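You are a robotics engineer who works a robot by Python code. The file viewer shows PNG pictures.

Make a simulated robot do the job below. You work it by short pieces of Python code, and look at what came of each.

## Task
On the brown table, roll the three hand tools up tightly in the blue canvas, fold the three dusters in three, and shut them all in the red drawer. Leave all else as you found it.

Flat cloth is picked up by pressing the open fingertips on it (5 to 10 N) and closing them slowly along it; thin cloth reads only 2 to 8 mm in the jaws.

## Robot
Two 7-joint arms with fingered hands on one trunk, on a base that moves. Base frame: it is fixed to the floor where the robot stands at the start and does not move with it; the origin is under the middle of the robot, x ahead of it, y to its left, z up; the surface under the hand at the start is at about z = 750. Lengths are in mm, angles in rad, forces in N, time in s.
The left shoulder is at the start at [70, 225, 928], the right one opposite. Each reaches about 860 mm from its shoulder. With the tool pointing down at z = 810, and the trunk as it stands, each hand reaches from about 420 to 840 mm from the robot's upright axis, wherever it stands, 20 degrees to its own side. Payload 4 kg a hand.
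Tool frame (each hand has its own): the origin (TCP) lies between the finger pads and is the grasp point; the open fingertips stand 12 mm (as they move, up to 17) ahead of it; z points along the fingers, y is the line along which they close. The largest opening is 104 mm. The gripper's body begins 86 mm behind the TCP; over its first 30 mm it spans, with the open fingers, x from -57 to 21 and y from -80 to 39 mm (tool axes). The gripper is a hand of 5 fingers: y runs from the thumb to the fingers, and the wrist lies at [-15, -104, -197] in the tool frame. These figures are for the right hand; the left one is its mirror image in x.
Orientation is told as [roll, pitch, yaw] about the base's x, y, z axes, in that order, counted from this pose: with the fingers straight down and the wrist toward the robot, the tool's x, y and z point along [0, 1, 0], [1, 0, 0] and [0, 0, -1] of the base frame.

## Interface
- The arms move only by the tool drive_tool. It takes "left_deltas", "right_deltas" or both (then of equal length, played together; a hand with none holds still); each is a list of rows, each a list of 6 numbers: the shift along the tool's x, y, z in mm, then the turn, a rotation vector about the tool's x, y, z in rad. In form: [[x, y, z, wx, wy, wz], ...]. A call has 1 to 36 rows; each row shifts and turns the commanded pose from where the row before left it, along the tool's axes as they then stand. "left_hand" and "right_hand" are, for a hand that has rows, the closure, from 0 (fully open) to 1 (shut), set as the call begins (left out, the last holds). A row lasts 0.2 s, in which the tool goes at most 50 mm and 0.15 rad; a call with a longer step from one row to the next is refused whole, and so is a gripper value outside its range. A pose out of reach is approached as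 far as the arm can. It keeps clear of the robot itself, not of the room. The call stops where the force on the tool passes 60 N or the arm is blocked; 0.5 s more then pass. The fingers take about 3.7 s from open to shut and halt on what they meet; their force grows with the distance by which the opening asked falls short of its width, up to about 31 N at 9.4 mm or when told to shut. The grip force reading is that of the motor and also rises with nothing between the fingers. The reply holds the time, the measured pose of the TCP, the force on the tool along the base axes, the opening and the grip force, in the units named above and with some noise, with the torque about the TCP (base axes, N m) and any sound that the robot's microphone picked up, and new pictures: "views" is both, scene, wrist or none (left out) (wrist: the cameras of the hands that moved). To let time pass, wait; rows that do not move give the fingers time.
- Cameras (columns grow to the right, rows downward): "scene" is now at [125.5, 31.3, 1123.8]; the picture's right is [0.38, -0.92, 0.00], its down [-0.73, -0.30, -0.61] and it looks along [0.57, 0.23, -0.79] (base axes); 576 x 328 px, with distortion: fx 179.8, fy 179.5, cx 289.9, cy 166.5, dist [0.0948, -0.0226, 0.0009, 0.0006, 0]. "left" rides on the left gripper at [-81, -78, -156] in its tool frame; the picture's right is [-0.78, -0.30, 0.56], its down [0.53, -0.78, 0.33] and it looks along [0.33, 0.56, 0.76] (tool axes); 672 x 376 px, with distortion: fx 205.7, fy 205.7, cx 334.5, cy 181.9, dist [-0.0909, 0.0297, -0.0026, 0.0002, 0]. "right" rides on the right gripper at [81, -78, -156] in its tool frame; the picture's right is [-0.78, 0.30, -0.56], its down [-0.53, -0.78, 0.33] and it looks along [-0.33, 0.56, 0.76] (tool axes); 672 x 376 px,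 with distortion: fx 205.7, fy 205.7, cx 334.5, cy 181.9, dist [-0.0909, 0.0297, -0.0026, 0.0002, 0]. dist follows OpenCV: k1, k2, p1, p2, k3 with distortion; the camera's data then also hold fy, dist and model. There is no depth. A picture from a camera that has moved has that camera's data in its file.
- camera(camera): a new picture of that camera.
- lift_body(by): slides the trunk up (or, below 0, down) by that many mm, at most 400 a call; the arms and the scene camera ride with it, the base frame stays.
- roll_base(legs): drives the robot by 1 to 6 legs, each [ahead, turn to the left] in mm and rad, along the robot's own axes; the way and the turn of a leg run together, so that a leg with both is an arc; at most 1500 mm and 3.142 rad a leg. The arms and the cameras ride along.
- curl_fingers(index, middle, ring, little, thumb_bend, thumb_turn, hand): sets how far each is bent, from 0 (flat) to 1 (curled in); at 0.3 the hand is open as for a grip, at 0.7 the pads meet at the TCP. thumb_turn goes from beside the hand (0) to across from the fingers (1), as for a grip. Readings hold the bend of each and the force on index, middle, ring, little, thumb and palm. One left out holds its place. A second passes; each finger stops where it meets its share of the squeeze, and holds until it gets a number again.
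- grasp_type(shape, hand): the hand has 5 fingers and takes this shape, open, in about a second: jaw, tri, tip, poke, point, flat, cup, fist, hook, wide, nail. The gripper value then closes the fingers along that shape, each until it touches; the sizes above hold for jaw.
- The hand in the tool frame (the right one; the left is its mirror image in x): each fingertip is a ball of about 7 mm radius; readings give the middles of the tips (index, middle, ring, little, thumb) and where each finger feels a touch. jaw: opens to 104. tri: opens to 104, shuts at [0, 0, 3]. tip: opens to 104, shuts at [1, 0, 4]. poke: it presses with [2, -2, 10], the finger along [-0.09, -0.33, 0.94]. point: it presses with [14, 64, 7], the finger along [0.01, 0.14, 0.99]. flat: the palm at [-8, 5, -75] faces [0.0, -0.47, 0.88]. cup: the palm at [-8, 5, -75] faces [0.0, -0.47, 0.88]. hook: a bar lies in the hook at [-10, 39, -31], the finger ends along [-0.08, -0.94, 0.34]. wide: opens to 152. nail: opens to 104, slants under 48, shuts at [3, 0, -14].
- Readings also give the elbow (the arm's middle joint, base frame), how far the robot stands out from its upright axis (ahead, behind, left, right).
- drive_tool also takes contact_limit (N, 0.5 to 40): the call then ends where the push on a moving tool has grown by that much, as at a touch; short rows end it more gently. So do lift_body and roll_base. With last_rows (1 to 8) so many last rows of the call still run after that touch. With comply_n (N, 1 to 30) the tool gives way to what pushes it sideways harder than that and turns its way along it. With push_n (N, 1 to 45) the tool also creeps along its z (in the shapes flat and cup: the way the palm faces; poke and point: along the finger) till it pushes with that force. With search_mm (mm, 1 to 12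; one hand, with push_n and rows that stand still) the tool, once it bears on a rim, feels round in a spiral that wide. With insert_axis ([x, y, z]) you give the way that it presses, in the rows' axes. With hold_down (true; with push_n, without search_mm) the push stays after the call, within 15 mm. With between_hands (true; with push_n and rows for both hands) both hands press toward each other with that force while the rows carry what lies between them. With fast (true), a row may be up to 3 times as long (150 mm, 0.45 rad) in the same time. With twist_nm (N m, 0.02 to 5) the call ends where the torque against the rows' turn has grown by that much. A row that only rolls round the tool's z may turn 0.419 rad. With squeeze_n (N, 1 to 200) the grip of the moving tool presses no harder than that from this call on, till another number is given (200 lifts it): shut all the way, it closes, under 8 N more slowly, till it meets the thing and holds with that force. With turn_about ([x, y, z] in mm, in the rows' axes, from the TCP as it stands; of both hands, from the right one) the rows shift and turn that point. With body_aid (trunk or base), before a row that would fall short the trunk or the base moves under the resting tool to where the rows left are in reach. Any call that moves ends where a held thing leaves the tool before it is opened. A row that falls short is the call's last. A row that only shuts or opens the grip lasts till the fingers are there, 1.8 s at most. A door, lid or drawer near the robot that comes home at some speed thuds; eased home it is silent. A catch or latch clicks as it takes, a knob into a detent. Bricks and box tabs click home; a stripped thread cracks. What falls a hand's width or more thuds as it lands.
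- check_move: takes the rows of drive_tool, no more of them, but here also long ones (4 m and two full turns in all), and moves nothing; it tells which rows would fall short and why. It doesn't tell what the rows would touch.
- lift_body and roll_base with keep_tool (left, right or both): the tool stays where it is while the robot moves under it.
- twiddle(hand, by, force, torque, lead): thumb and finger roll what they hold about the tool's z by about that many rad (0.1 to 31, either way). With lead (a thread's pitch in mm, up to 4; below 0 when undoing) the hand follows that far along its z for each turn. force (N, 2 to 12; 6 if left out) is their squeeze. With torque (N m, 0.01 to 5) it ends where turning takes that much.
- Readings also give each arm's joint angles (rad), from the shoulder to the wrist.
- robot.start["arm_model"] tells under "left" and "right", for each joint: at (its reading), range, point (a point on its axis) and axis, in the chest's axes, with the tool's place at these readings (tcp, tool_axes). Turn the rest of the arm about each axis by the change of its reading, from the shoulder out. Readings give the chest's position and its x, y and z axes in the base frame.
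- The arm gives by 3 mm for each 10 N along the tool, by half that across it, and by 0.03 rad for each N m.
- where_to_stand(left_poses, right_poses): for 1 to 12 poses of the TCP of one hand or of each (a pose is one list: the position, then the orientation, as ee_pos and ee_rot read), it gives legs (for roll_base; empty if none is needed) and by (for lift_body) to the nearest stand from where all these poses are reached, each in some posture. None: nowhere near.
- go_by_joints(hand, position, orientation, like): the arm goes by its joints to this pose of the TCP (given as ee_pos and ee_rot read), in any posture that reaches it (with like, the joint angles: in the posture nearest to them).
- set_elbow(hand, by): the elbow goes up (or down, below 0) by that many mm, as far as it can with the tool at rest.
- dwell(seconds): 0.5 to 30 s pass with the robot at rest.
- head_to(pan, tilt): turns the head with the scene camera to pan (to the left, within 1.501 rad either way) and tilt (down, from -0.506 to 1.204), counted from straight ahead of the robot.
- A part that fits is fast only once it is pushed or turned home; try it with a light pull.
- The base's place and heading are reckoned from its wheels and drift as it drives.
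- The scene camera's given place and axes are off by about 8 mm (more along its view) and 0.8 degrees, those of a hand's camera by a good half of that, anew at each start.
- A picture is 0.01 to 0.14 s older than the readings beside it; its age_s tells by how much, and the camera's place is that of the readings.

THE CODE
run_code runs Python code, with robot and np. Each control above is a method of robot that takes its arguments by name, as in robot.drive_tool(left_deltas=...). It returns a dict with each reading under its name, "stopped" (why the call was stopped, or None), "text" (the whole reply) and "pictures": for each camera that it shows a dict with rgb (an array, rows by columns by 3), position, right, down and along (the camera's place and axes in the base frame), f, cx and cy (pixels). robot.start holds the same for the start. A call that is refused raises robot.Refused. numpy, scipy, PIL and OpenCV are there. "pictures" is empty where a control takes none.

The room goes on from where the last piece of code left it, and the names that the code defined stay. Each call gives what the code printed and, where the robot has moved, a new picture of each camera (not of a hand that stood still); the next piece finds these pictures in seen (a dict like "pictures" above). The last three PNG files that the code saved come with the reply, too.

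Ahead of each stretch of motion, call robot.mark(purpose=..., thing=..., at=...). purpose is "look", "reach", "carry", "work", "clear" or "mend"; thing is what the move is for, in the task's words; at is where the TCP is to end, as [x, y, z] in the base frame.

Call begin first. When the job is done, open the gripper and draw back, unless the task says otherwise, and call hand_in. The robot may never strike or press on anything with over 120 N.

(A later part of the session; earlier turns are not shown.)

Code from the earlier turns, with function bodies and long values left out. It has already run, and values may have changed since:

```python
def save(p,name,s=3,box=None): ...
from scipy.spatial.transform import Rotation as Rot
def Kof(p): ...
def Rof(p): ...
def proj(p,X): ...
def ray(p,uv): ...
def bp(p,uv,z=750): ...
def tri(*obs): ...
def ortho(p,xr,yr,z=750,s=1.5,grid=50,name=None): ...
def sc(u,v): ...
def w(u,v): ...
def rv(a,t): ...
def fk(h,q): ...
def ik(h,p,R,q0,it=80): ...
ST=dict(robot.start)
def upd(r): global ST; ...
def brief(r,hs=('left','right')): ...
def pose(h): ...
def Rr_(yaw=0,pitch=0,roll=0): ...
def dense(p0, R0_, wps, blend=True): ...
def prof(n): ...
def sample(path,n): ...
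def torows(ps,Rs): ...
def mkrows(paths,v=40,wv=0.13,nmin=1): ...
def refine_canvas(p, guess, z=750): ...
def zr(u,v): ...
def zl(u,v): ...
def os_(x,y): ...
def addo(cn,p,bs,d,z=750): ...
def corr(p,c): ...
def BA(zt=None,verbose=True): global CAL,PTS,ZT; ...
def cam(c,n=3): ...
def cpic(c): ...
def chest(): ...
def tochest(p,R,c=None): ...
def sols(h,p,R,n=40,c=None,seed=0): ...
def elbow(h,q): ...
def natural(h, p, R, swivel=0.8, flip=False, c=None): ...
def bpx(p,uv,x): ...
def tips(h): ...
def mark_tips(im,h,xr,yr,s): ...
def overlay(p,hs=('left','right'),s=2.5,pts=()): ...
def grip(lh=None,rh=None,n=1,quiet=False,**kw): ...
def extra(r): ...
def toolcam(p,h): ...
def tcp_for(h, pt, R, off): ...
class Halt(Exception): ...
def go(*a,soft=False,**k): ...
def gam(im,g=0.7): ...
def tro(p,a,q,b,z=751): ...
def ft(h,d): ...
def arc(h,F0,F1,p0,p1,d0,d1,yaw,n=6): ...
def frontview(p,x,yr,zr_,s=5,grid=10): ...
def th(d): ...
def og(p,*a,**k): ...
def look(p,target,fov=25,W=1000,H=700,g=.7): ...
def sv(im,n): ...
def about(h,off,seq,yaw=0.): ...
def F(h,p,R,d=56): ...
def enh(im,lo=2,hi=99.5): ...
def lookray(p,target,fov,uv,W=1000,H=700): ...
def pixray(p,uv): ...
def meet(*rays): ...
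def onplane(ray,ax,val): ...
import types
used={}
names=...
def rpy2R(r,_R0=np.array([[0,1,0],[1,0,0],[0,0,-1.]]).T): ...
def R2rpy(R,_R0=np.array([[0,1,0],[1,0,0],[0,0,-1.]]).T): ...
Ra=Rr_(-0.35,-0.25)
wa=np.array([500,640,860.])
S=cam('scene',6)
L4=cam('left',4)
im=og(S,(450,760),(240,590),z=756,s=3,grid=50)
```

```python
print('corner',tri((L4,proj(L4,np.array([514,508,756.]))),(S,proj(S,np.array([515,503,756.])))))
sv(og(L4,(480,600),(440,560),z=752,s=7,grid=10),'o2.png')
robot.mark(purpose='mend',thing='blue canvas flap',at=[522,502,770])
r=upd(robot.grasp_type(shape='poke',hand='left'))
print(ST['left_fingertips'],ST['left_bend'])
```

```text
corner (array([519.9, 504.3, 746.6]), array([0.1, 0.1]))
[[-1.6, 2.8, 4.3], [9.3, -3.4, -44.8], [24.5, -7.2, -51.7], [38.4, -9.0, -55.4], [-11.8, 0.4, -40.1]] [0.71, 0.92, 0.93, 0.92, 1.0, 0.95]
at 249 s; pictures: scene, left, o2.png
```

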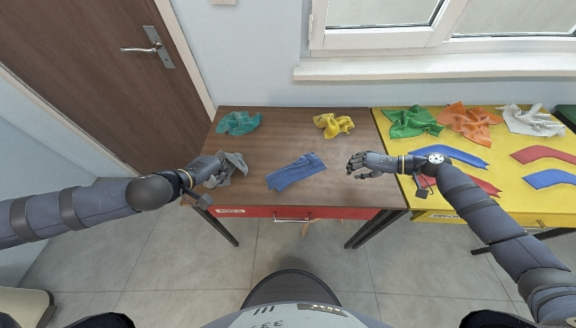

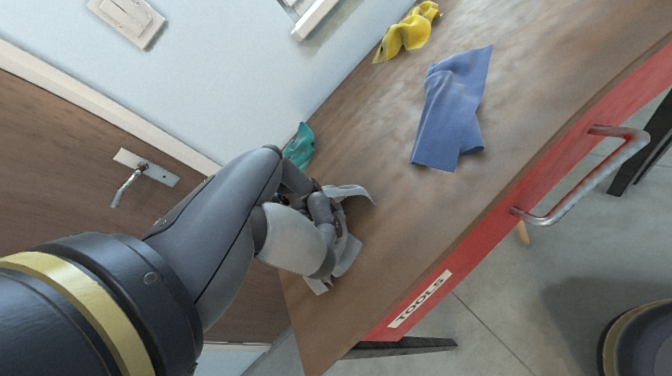

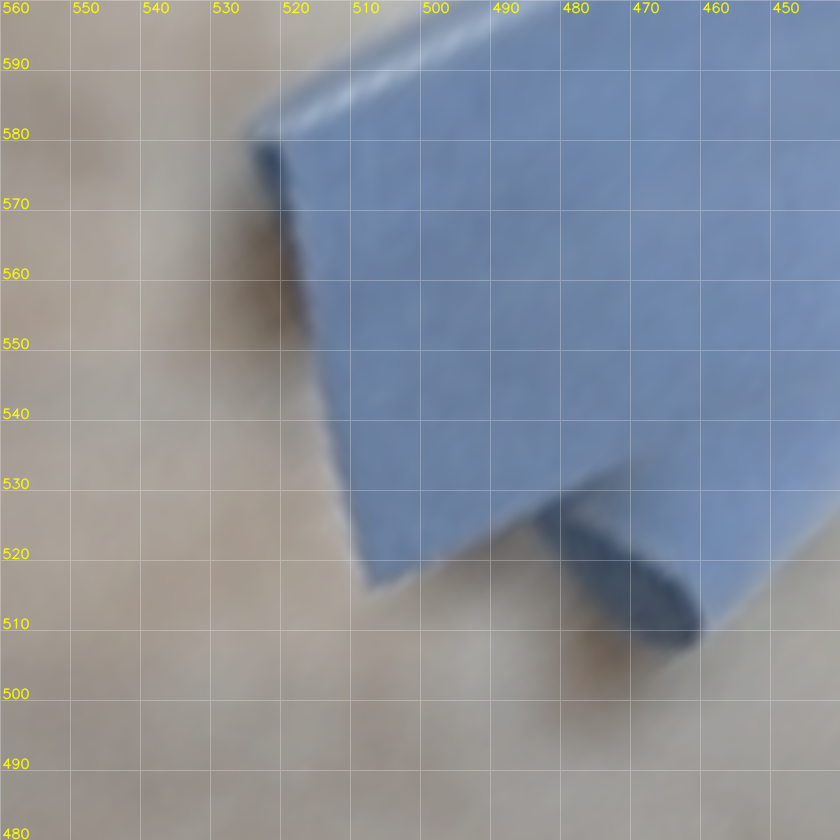

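```python
OFFP=np.array([-1.6,2.8,4.3])
def PK(p,R): return (tcp_for('left',p,R,OFFP),R)
Ra=Rr_(-0.3,0.0); Rb=Rr_(0.1,0.1)
path=[PK((506,496,758.5),Rr_(-0.22,0.02)),PK((489,476,758.5),Rr_(-0.12,0.05)),PK((475,446,758.5),Rr_(0,0.08)),PK((467,416,758.5),Rb)]
go(left=[PK((525,502,790),Ra),PK((525,502,759),Ra)]+path,check=True)
robot.mark(purpose='mend',thing='blue canvas flap',at=[525,502,762])
r=go(left=[PK((522,510,800),Ra),PK((525,502,762),Ra)],v=35)
r=go(left=[PK((525,502,759),Ra)],v=3,hold=2,push_n=4)
print(tips('left')[0])
```

```text
12 rows: every row is in reach
left fingertips at the last pose, as now bent (base frame): [[466.0, 416.0, 759.0], [463.0, 426.0, 808.0], [459.0, 442.0, 816.0], [456.0, 456.0, 821.0], [469.0, 408.0, 803.0]]
t=250.6 stop=None
  left p=[522.2, 504.5, 766.3] rot=[0.002, 0.0, -0.3] F=[3.1, -0.2, -0.1] w=0.0 g=0.0 ff=[0.0, 0.0, 0.0, 0.0, 0.1, 0.1]
t=251.7 stop=None
  left p=[522.4, 503.7, 761.3] rot=[0.0, -0.002, -0.302] F=[2.6, -0.6, 1.7] w=0.0 g=0.0 ff=[0.1, 0.0, 0.0, 0.0, 0.0, 0.1]
   >> left_mean force: [2.43, -0.42, 0.26]
   >> right_mean force: [-1.31, -1.86, 0.04]
[522.73586648 501.3958243  758.302006  ]
at 252 s; pictures: scene, left
```

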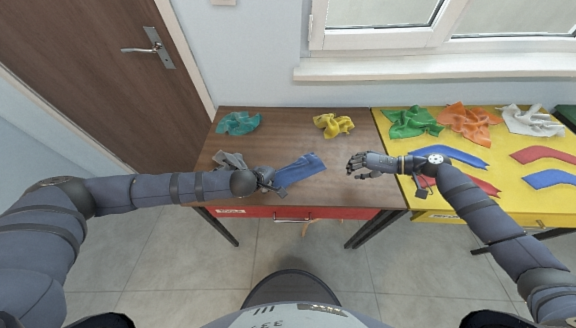

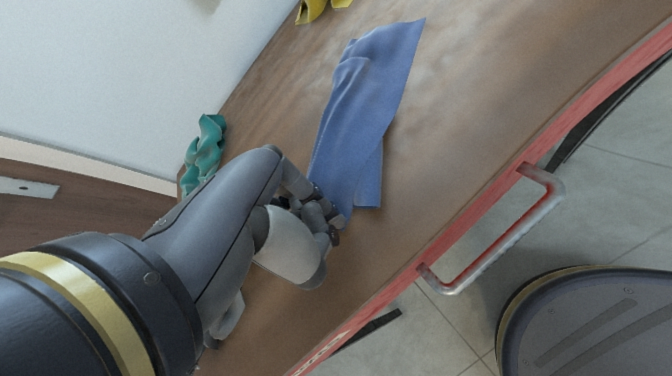

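```python
robot.mark(purpose='mend',thing='blue canvas flap',at=[467,416,762])
zt=757.3
path=[PK((522,501,zt),Ra),PK((506,496,zt),Rr_(-0.22,0.02)),PK((489,476,zt),Rr_(-0.12,0.05)),PK((476,448,zt),Rr_(0,0.08))]
r=go(left=path,v=7,push_n=4)
print(tips('left')[0])
L4=cam('left',4); R4=cam('right',3)
sv(og(L4,(440,760),(230,560),z=756,s=3,grid=50),'o2.png')
sv(look(R4,(560,400,760),45),'r.png')
```

```text
t=255.2 stop=None
  left p=[472.7, 450.4, 761.3] rot=[-0.005, 0.078, -0.003] F=[1.4, 1.5, 3.0] w=0.0 g=0.0 ff=[0.0, 0.0, 0.0, 0.0, 0.0, 0.0]
[472.66245476 449.18512223 758.29955631]
at 255 s; pictures: scene, left, o2.png, r.png
```

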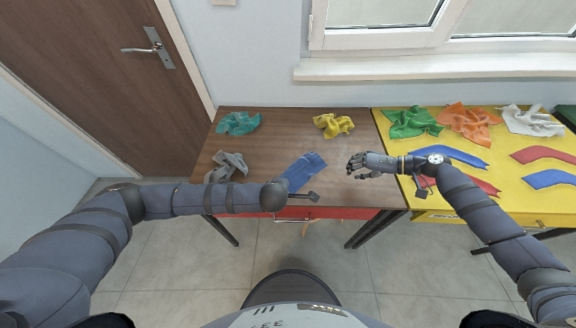

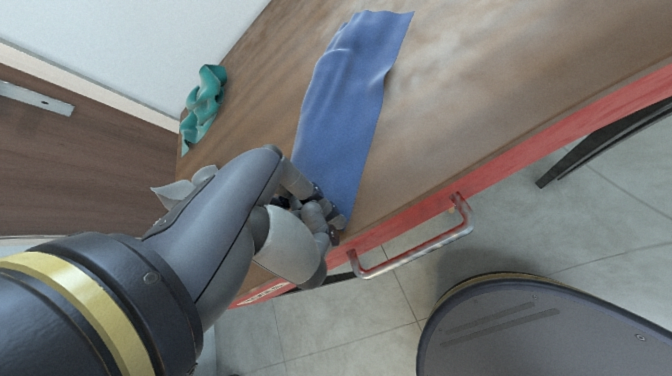

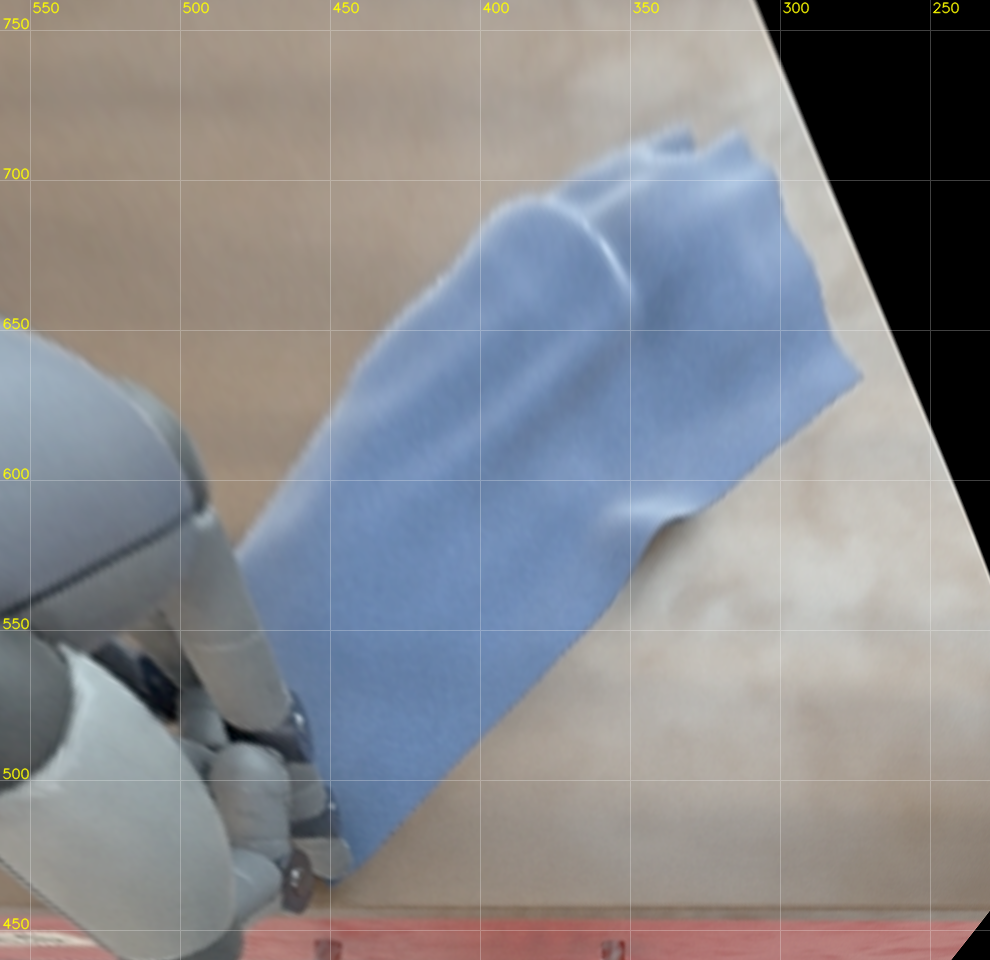

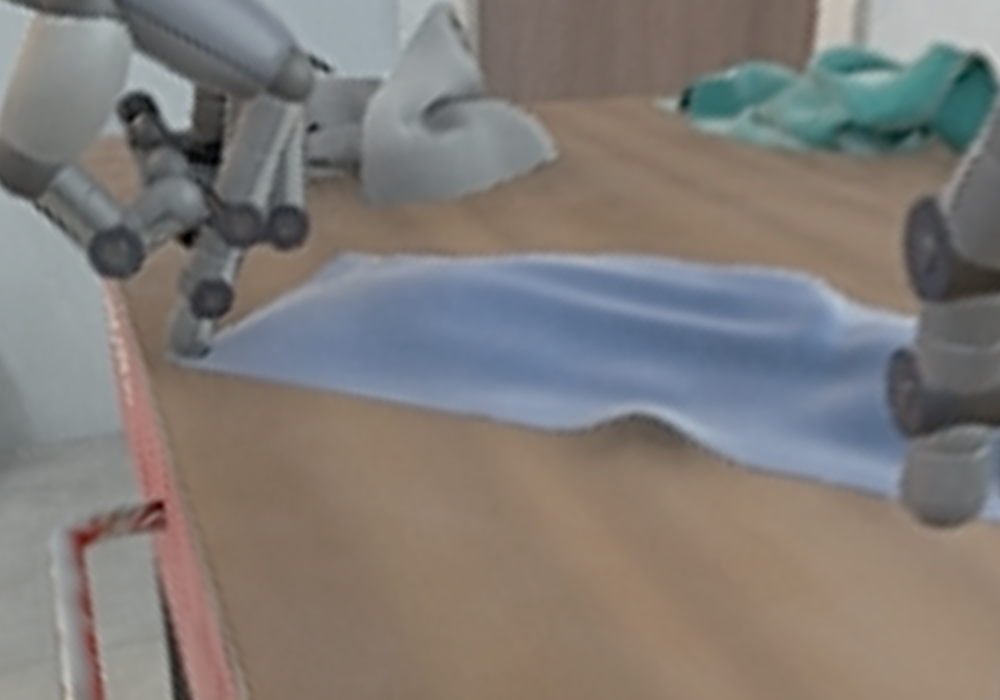

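```python
T_=(560,400,760)
for nm,uv in dict(fold=(345,255),ridge=(320,285),corner=(168,357),ridge2=(520,290),end=(820,280)).items():
    print(nm,[onplane(lookray(R4,T_,45,uv),2,z) for z in (752,760,768,776)])
S=cam('scene',6)
sv(og(S,(440,760),(230,560),z=760,s=3,grid=50),'o.png')
```

```text
fold [array([546.6, 535.2, 752. ]), array([540.5, 510.7, 760. ]), array([534.4, 486.2, 768. ]), array([528.2, 461.7, 776. ])]
ridge [array([528.4, 502.9, 752. ]), array([523.3, 480.1, 760. ]), array([518.1, 457.3, 768. ]), array([513. , 434.6, 776. ])]
corner [array([466.2, 452. , 752. ]), array([464.4, 432. , 760. ]), array([462.6, 411.9, 768. ]), array([460.9, 391.9, 776. ])]
ridge2 [array([595.8, 470. , 752. ]), array([587., 449., 760.]), array([578.2, 428. , 768. ]), array([569.5, 407. , 776. ])]
end [array([705.7, 438.6, 752. ]), array([691. , 419.3, 760. ]), array([676.3, 400. , 768. ]), array([661.6, 380.7, 776. ])]
at 255 s; pictures: o.png
```

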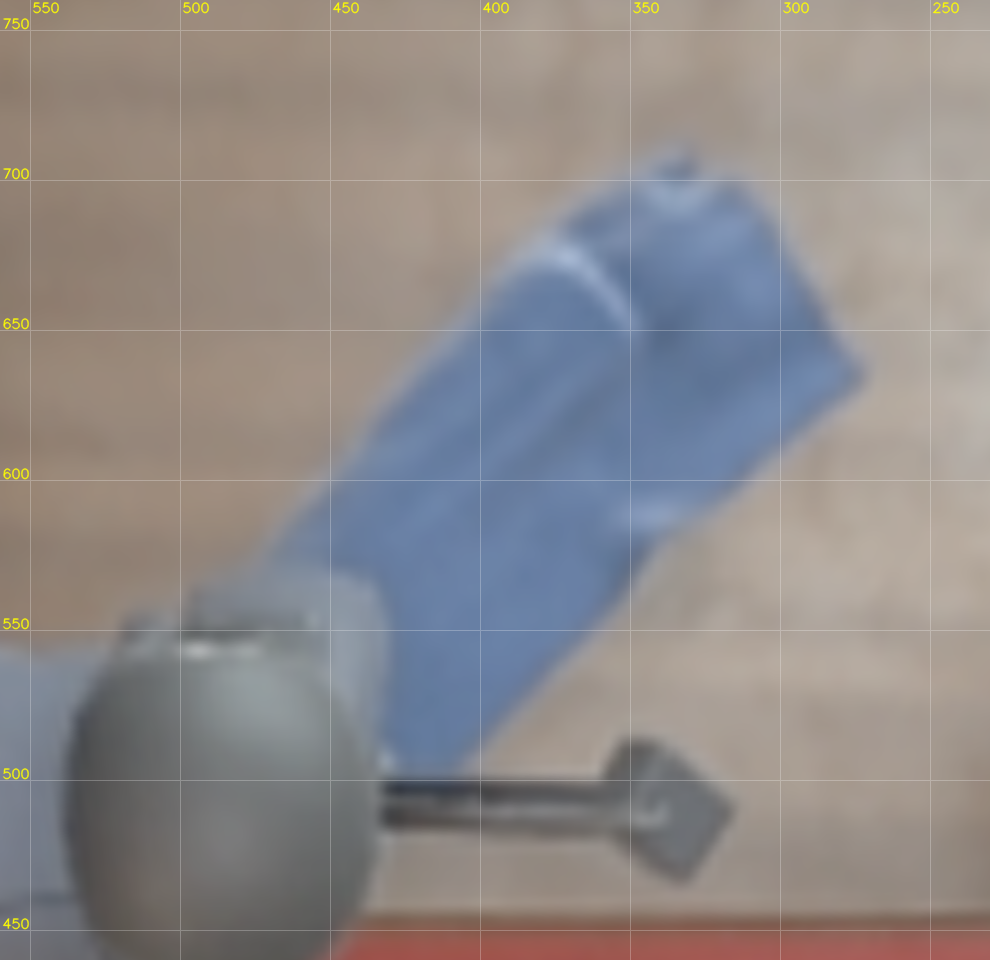

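```python
robot.mark(purpose='mend',thing='blue canvas flap',at=[464,424,762])
r=go(left=[PK((467,436,757.5),Rr_(0.04,0.1)),PK((464,424,757.5),Rr_(0.08,0.1))],v=7,push_n=4)
Rg=Rr_(0.86,0.0)
robot.mark(purpose='clear',thing='blue canvas flap',at=[470,620,860])
r=go(left=[PK((464,426,800),Rr_(0.0,0.1)),((470,620,860),Rr_(-0.35,-0.1))],v=45)
S=cam('scene',6); L4=cam('left',4)
sv(og(S,(440,760),(230,560),z=762,s=3,grid=50),'o.png')
sv(og(L4,(440,760),(230,560),z=762,s=3,grid=50),'o2.png')
sv(look(L4,(590,400,760),55),'l.png')
```

```text
t=256.9 stop=None
  left p=[461.0, 425.8, 761.5] rot=[0.003, 0.101, 0.079] F=[1.5, 0.1, 2.9] w=0.0 g=0.1 ff=[1.0, 0.0, 0.1, 0.1, 0.0, 0.0]
   >> left_touch: [[-5.1, 4.1, 10.6], -, -, -, -]
t=259.1 stop=None
  left p=[469.3, 619.8, 859.6] rot=[-0.004, -0.101, -0.351] F=[1.3, -0.7, 1.2] w=0.0 g=0.0 ff=[0.0, 0.0, 0.1, 0.0, 0.1, 0.0]
at 259 s; pictures: scene, left, o.png, o2.png, l.png
```

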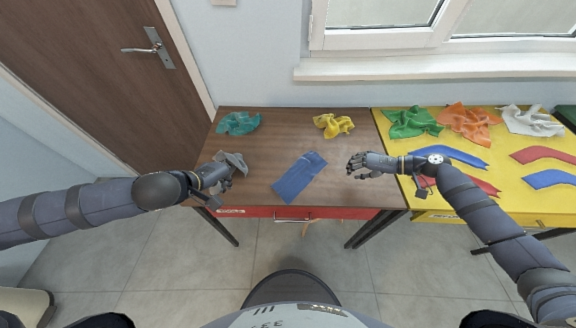

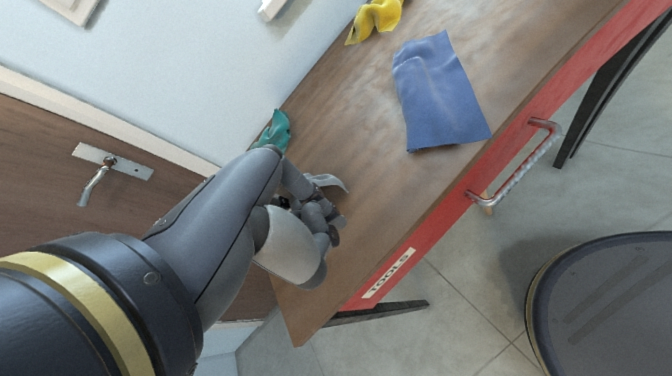

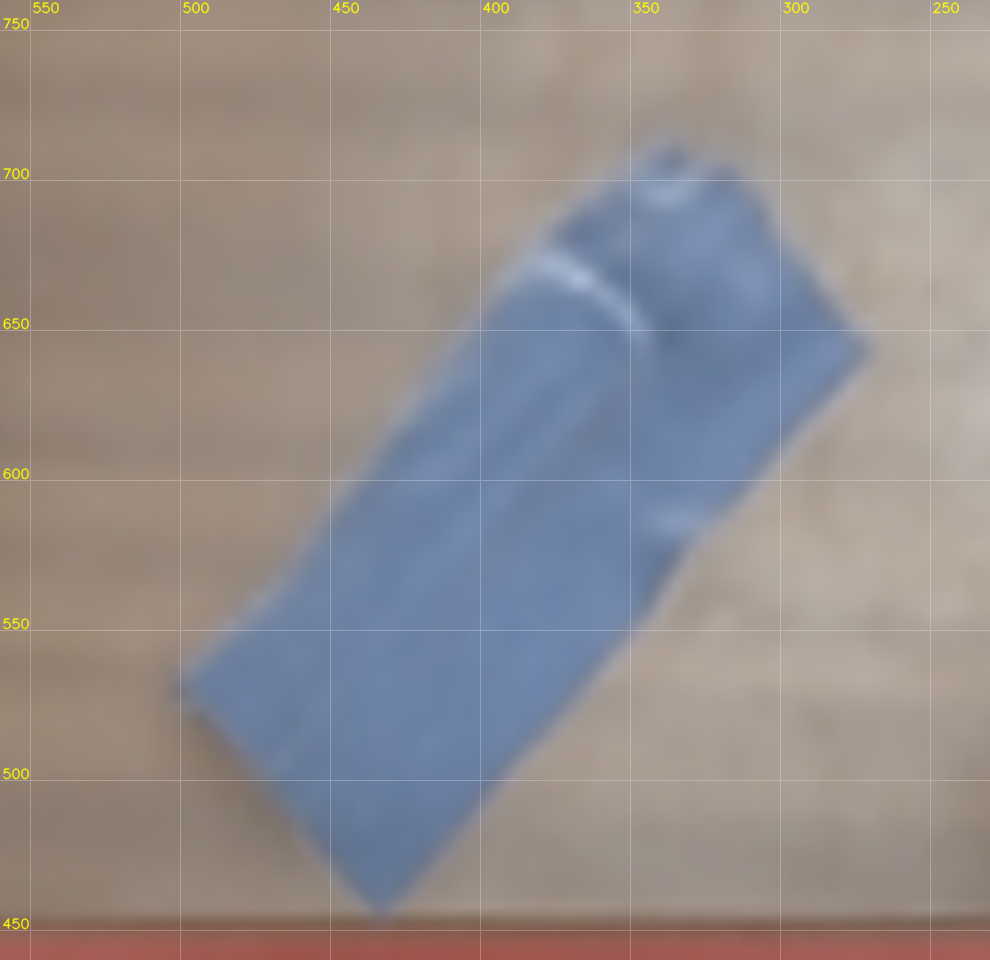

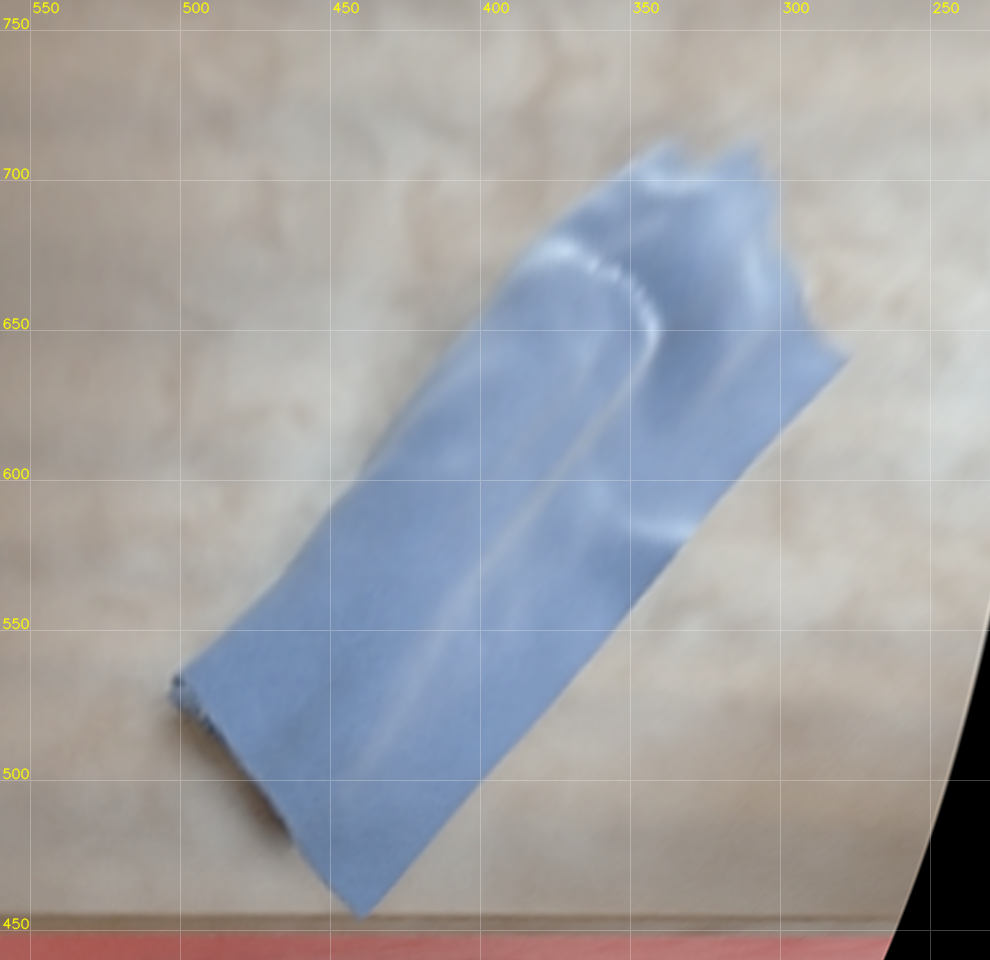

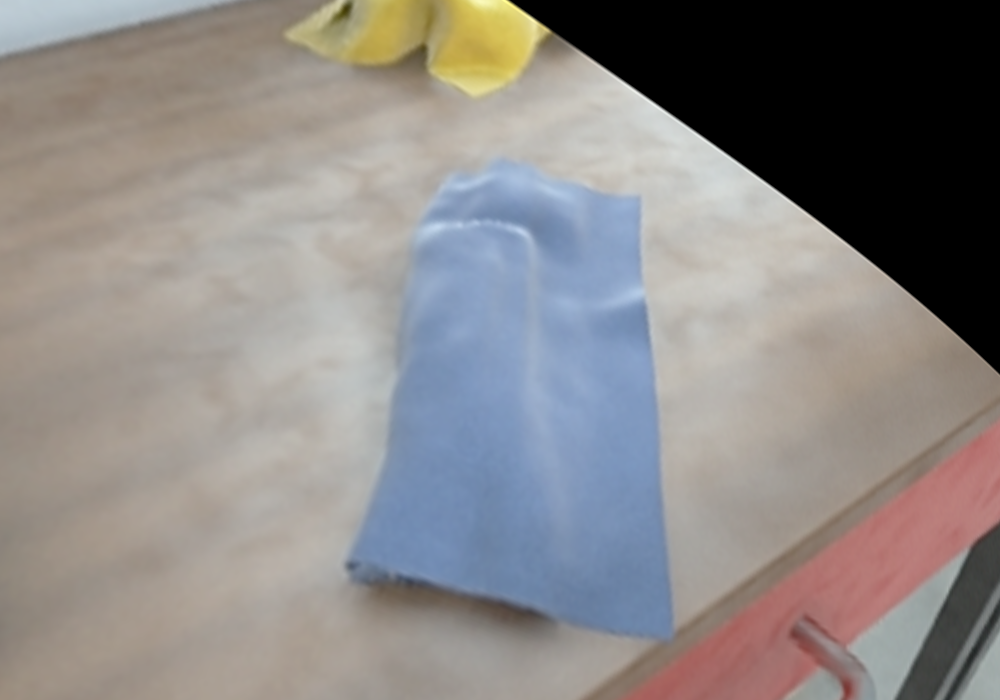

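```python
yaw=0.863; nb=np.array([np.cos(yaw),np.sin(yaw),0]); tb=np.array([np.sin(yaw),-np.cos(yaw),0])
C=703*nb+198*tb; Rg=Rr_(yaw,0.0)
robot.mark(purpose='reach',thing='blue canvas roll',at=(C+[0,0,763]).round(0).tolist())
go(right=[(C+[-15,-60,825],Rr_(yaw+0.1,-0.1)),(C+[0,0,790],Rg)],check=True)
r=go(right=[(C+[-15,-60,825],Rr_(yaw+0.1,-0.1)),(C+[0,0,790],Rg)],v=35,rh=0.42)
L4=cam('left',4); R4=cam('right',4)
print(tips('right').round(0))
im=og(R4,(500,720),(290,520),z=765,s=4,grid=50); mark_tips(im,'right',(500,720),(290,520),4); sv(im,'o2.png')
sv(look(L4,(600,410,770),40),'l.png')
```

```text
8 rows: every row is in reach
right fingertips at the last pose, as now bent (base frame): [[615.0, 422.0, 785.0], [628.0, 412.0, 786.0], [641.0, 401.0, 789.0], [654.0, 392.0, 801.0], [596.0, 392.0, 786.0]]
t=261.3 stop=None
  right p=[607.9, 405.4, 788.7] rot=[-0.002, 0.002, 0.859] F=[-1.6, 0.5, 1.4] w=59.5 g=0.1 ff=[0.0, 0.0, 0.0, 0.1, 0.0, 0.1]
[[627. 438. 785.]
 [640. 427. 784.]
 [654. 415. 789.]
 [666. 407. 801.]
 [583. 377. 786.]]
at 261 s; pictures: scene, right, o2.png, l.png
```

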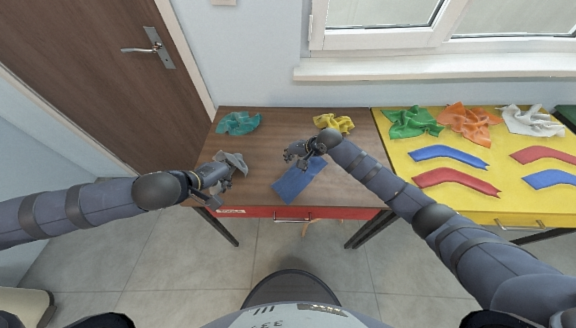

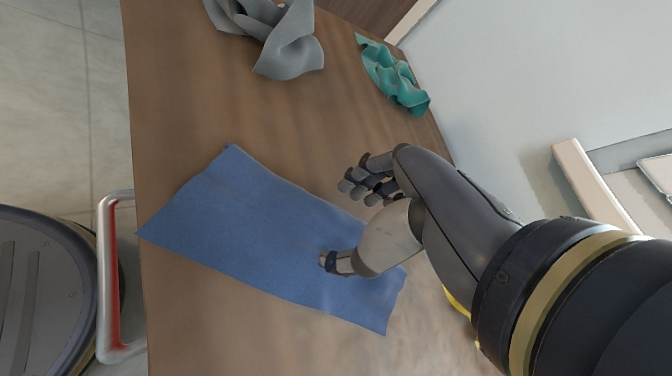

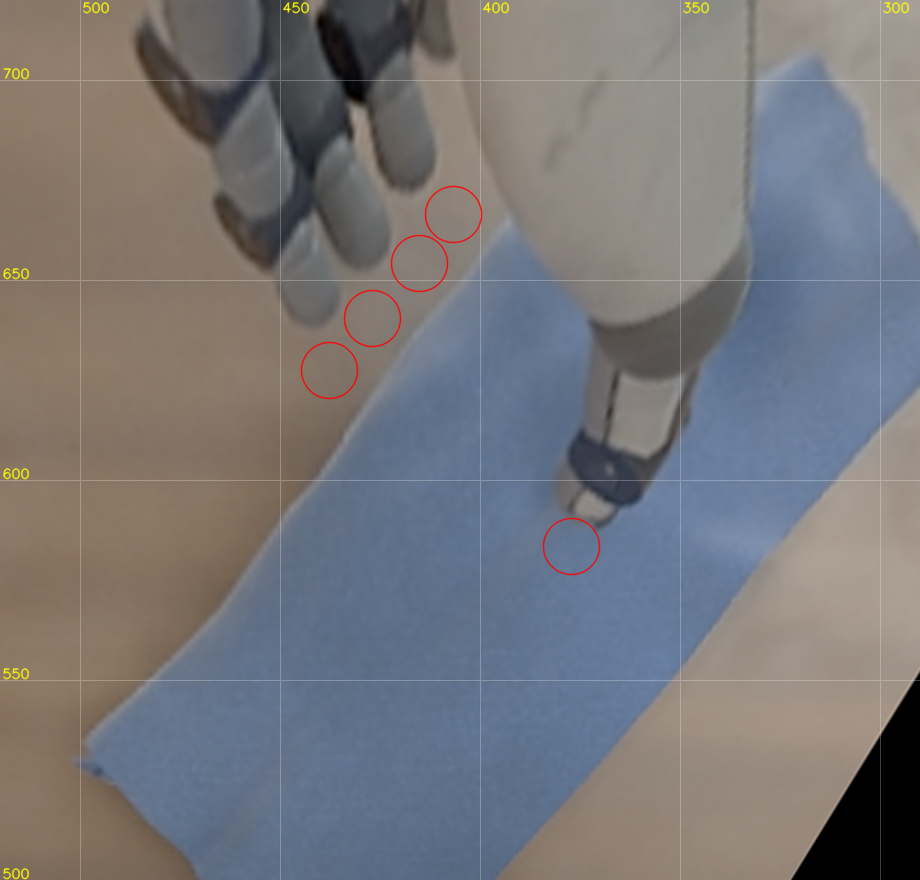

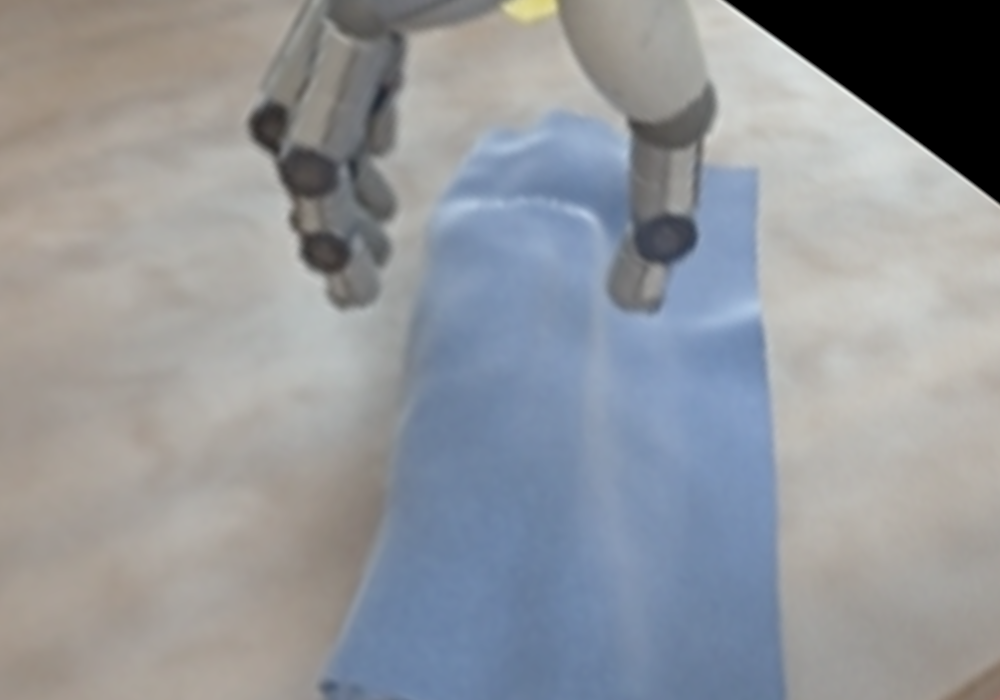

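```python
C2=C-3*nb
robot.mark(purpose='reach',thing='blue canvas roll',at=(C2+[0,0,762]).round(0).tolist())
r=go(right=[(C2+[0,0,763.5],Rg)],v=10)
r=grip(rh=0.42,n=3,push_n=4)
print(tips('right').round(0))
r=grip(rh=1.0,n=9,push_n=3,squeeze_n=20)
print(tips('right').round(0))
L4=cam('left',4); R4=cam('right',4)
sv(look(L4,(600,410,770),40),'l.png')
sv(look(R4,(600,410,765),60),'r.png')
```

```text
t=262.4 stop=None
  right p=[606.2, 402.8, 763.5] rot=[-0.002, 0.002, 0.867] F=[0.1, -0.2, -0.2] w=59.5 g=0.1 ff=[0.1, 0.1, 0.1, 0.0, 0.0, 0.0]
t=263.2 stop=None
  right p=[606.2, 403.4, 761.2] rot=[-0.002, -0.002, 0.868] F=[0.6, -0.3, 2.4] w=59.5 g=0.1 ff=[0.0, 1.7, 0.0, 0.1, 0.0, 0.1]
   >> left_mean force: [1.46, -0.52, 0.98]
   >> right_mean force: [0.65, -0.3, 0.6]
   >> right_touch: [-, [-8.0, 35.3, 11.9], -, -, -]
[[625. 436. 758.]
 [638. 425. 757.]
 [652. 414. 762.]
 [665. 405. 773.]
 [582. 375. 758.]]
t=267.7 stop=None
  right p=[606.0, 404.8, 767.1] rot=[-0.004, -0.003, 0.871] F=[1.1, -2.3, 9.0] w=9.0 g=7.5 ff=[1.3, 2.7, 0.0, 0.0, 3.1, 0.0]
   >> left_mean force: [1.46, -0.57, 1.0]
   >> right_mean force: [1.35, -0.97, 4.51]
   >> right_touch: [[6.4, 6.3, 7.1], [-11.2, 6.0, 7.9], -, -, [-2.5, -27.6, 7.9]]
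[[610. 417. 761.]
 [622. 406. 761.]
 [630. 391. 768.]
 [640. 378. 779.]
 [587. 378. 763.]]
at 268 s; pictures: scene, right, l.png, r.png
```

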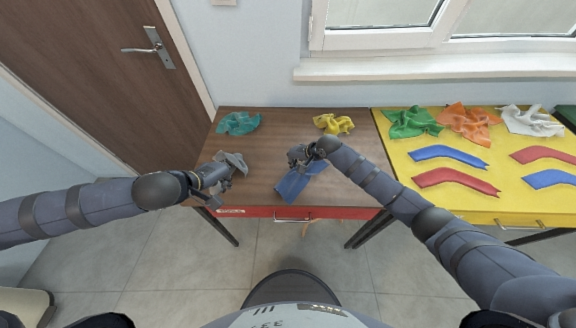

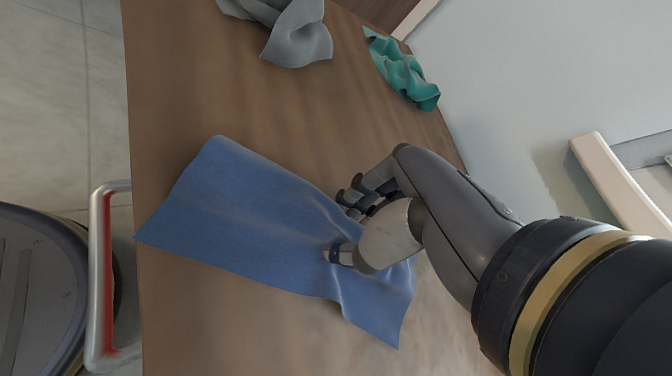

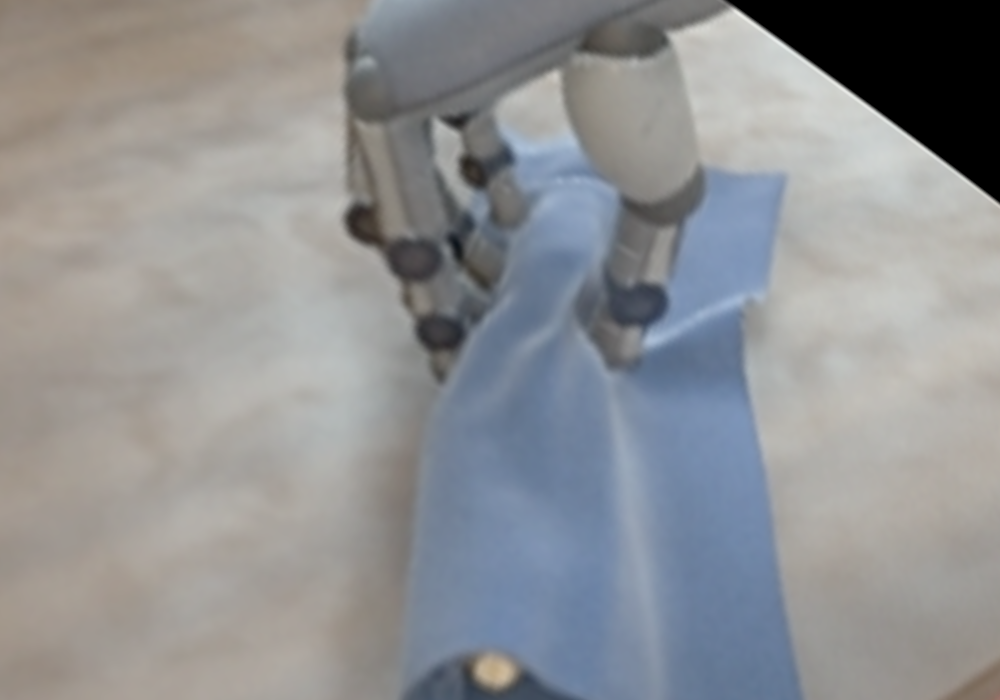

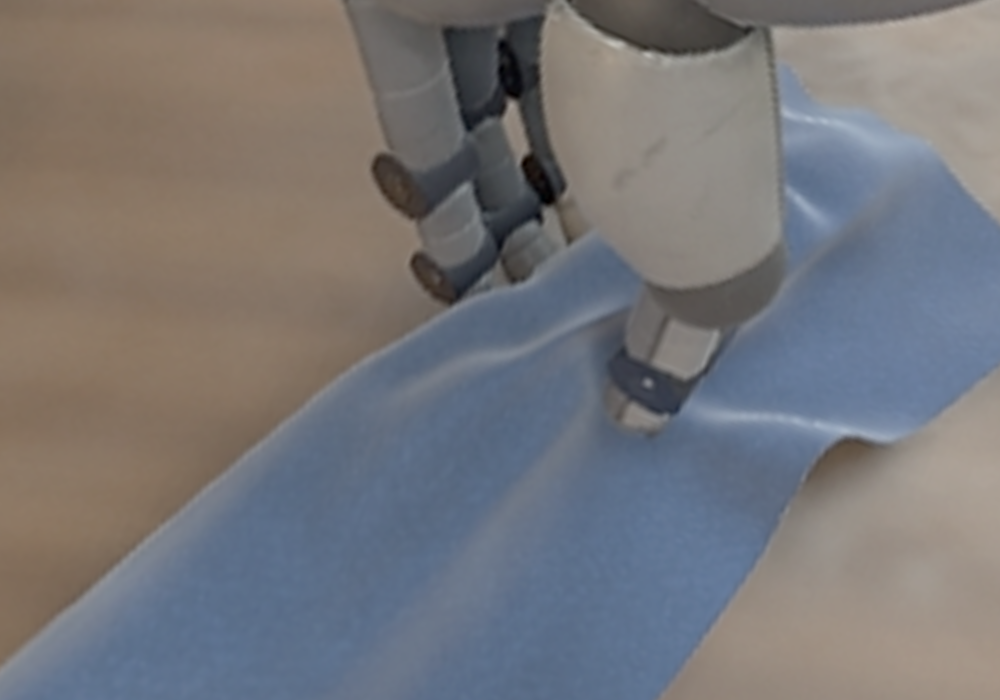

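```python
sv(look(L4,(540,470,765),35),'l.png')
S=cam('scene',6)
sv(og(L4,(440,760),(230,560),z=768,s=3,grid=50),'o2.png')
sv(og(R4,(440,760),(230,560),z=768,s=3,grid=50),'o.png')
print(ST['right_bend'],ST['right_fingertips'])
```

```text
[0.63, 0.66, 0.71, 0.72, 0.58, 1.0] [[5.2, 11.8, 6.1], [-11.2, 11.5, 6.5], [-27.5, 5.2, -0.6], [-43.1, 1.8, -12.0], [-2.9, -32.4, 4.1]]
at 268 s; pictures: l.png, o2.png, o.png
```

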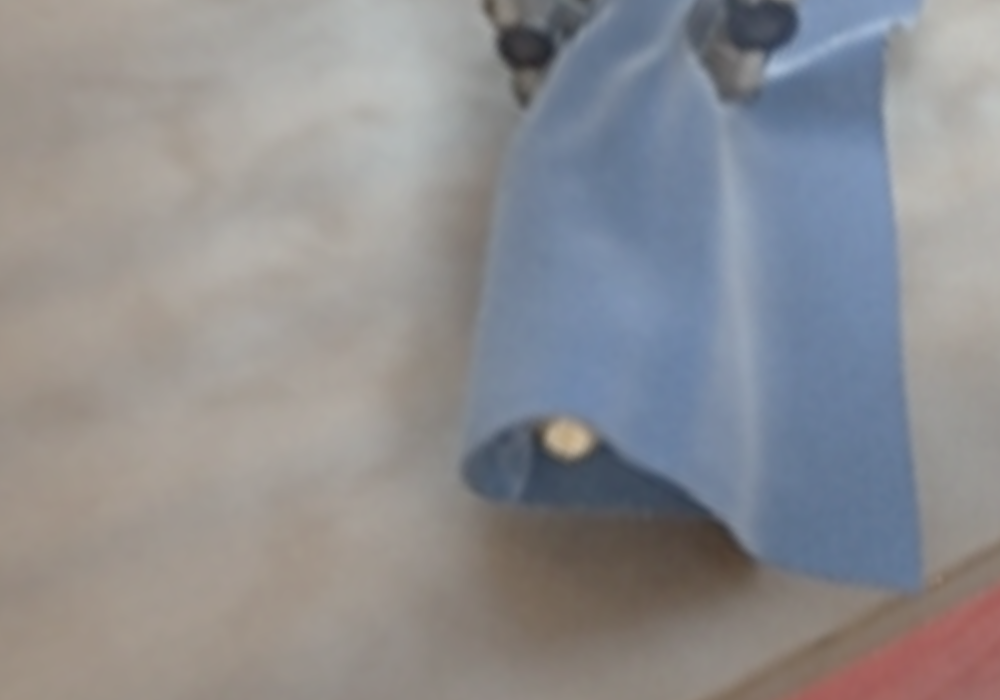

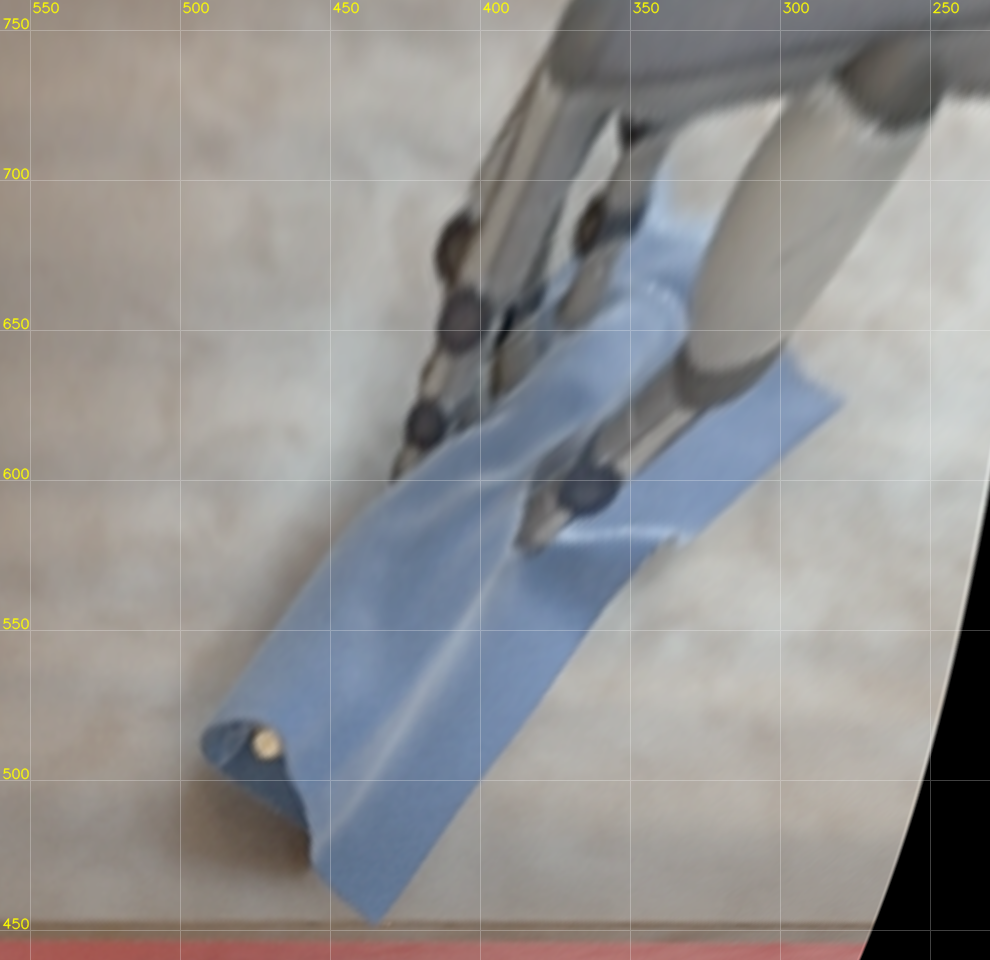

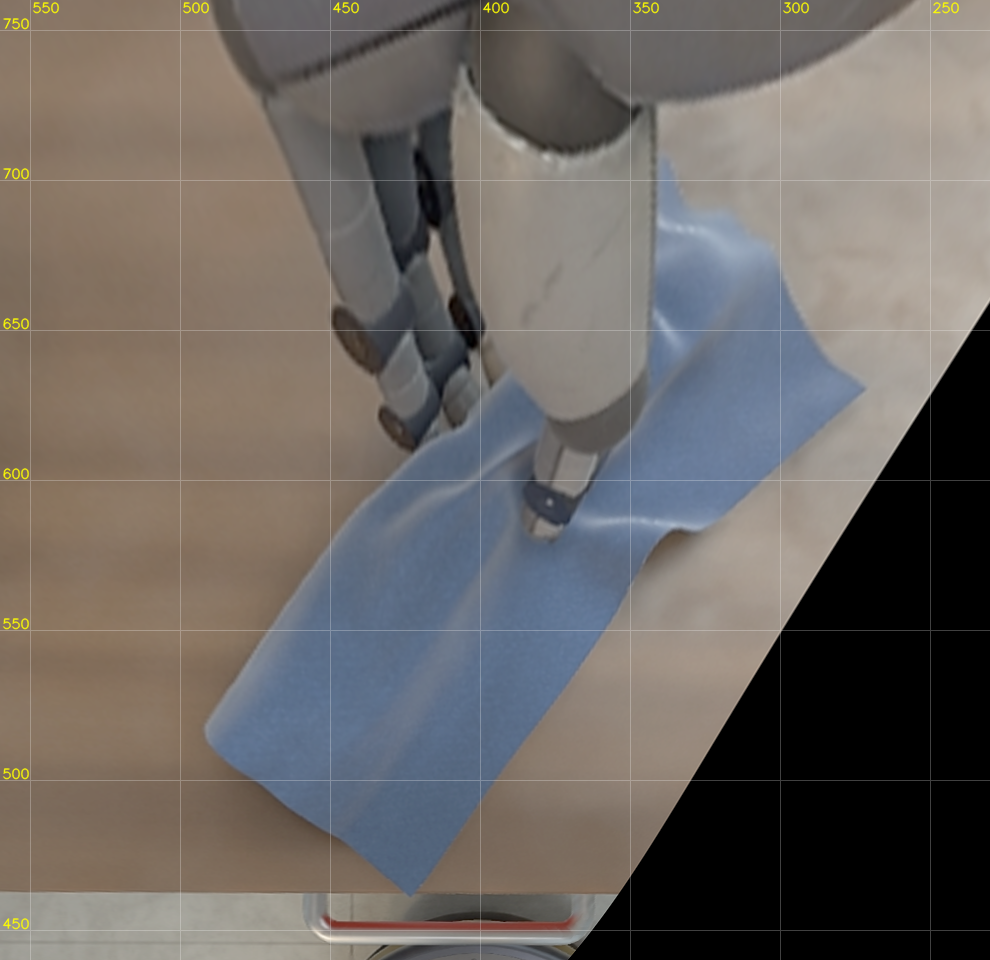

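```python
pp,RR=pose('right')
robot.mark(purpose='work',thing='blue canvas roll',at=(pp+[0,0,22]).round(0).tolist())
r=go(right=[(pp+[0,0,22],Rg)],v=4,hold=2,soft=True)
print(ST['right_bend'],ST['right_fingertips'])
L4=cam('left',4); R4=cam('right',4)
sv(look(L4,(570,430,770),45),'l.png')
sv(look(R4,(590,410,770),85),'r.png')
```

```text
t=270.3 stop=None
  right p=[606.0, 403.0, 783.2] rot=[-0.002, 0.0, 0.859] F=[-1.3, -1.8, -1.8] w=0.0 g=16.3 ff=[0.0, 0.1, 0.0, 0.0, 0.0, 0.0]
   >> left_mean force: [1.63, -0.63, 1.57]
   >> right_mean force: [-1.31, -1.79, -1.85]
[0.71, 0.72, 0.71, 0.72, 0.65, 1.0] [[7.3, 0.4, 3.0], [-10.3, 0.6, 3.9], [-27.3, 3.1, -0.4], [-43.1, 1.8, -12.0], [0.7, -13.1, 2.0]]
at 271 s; pictures: scene, right, l.png, r.png
```

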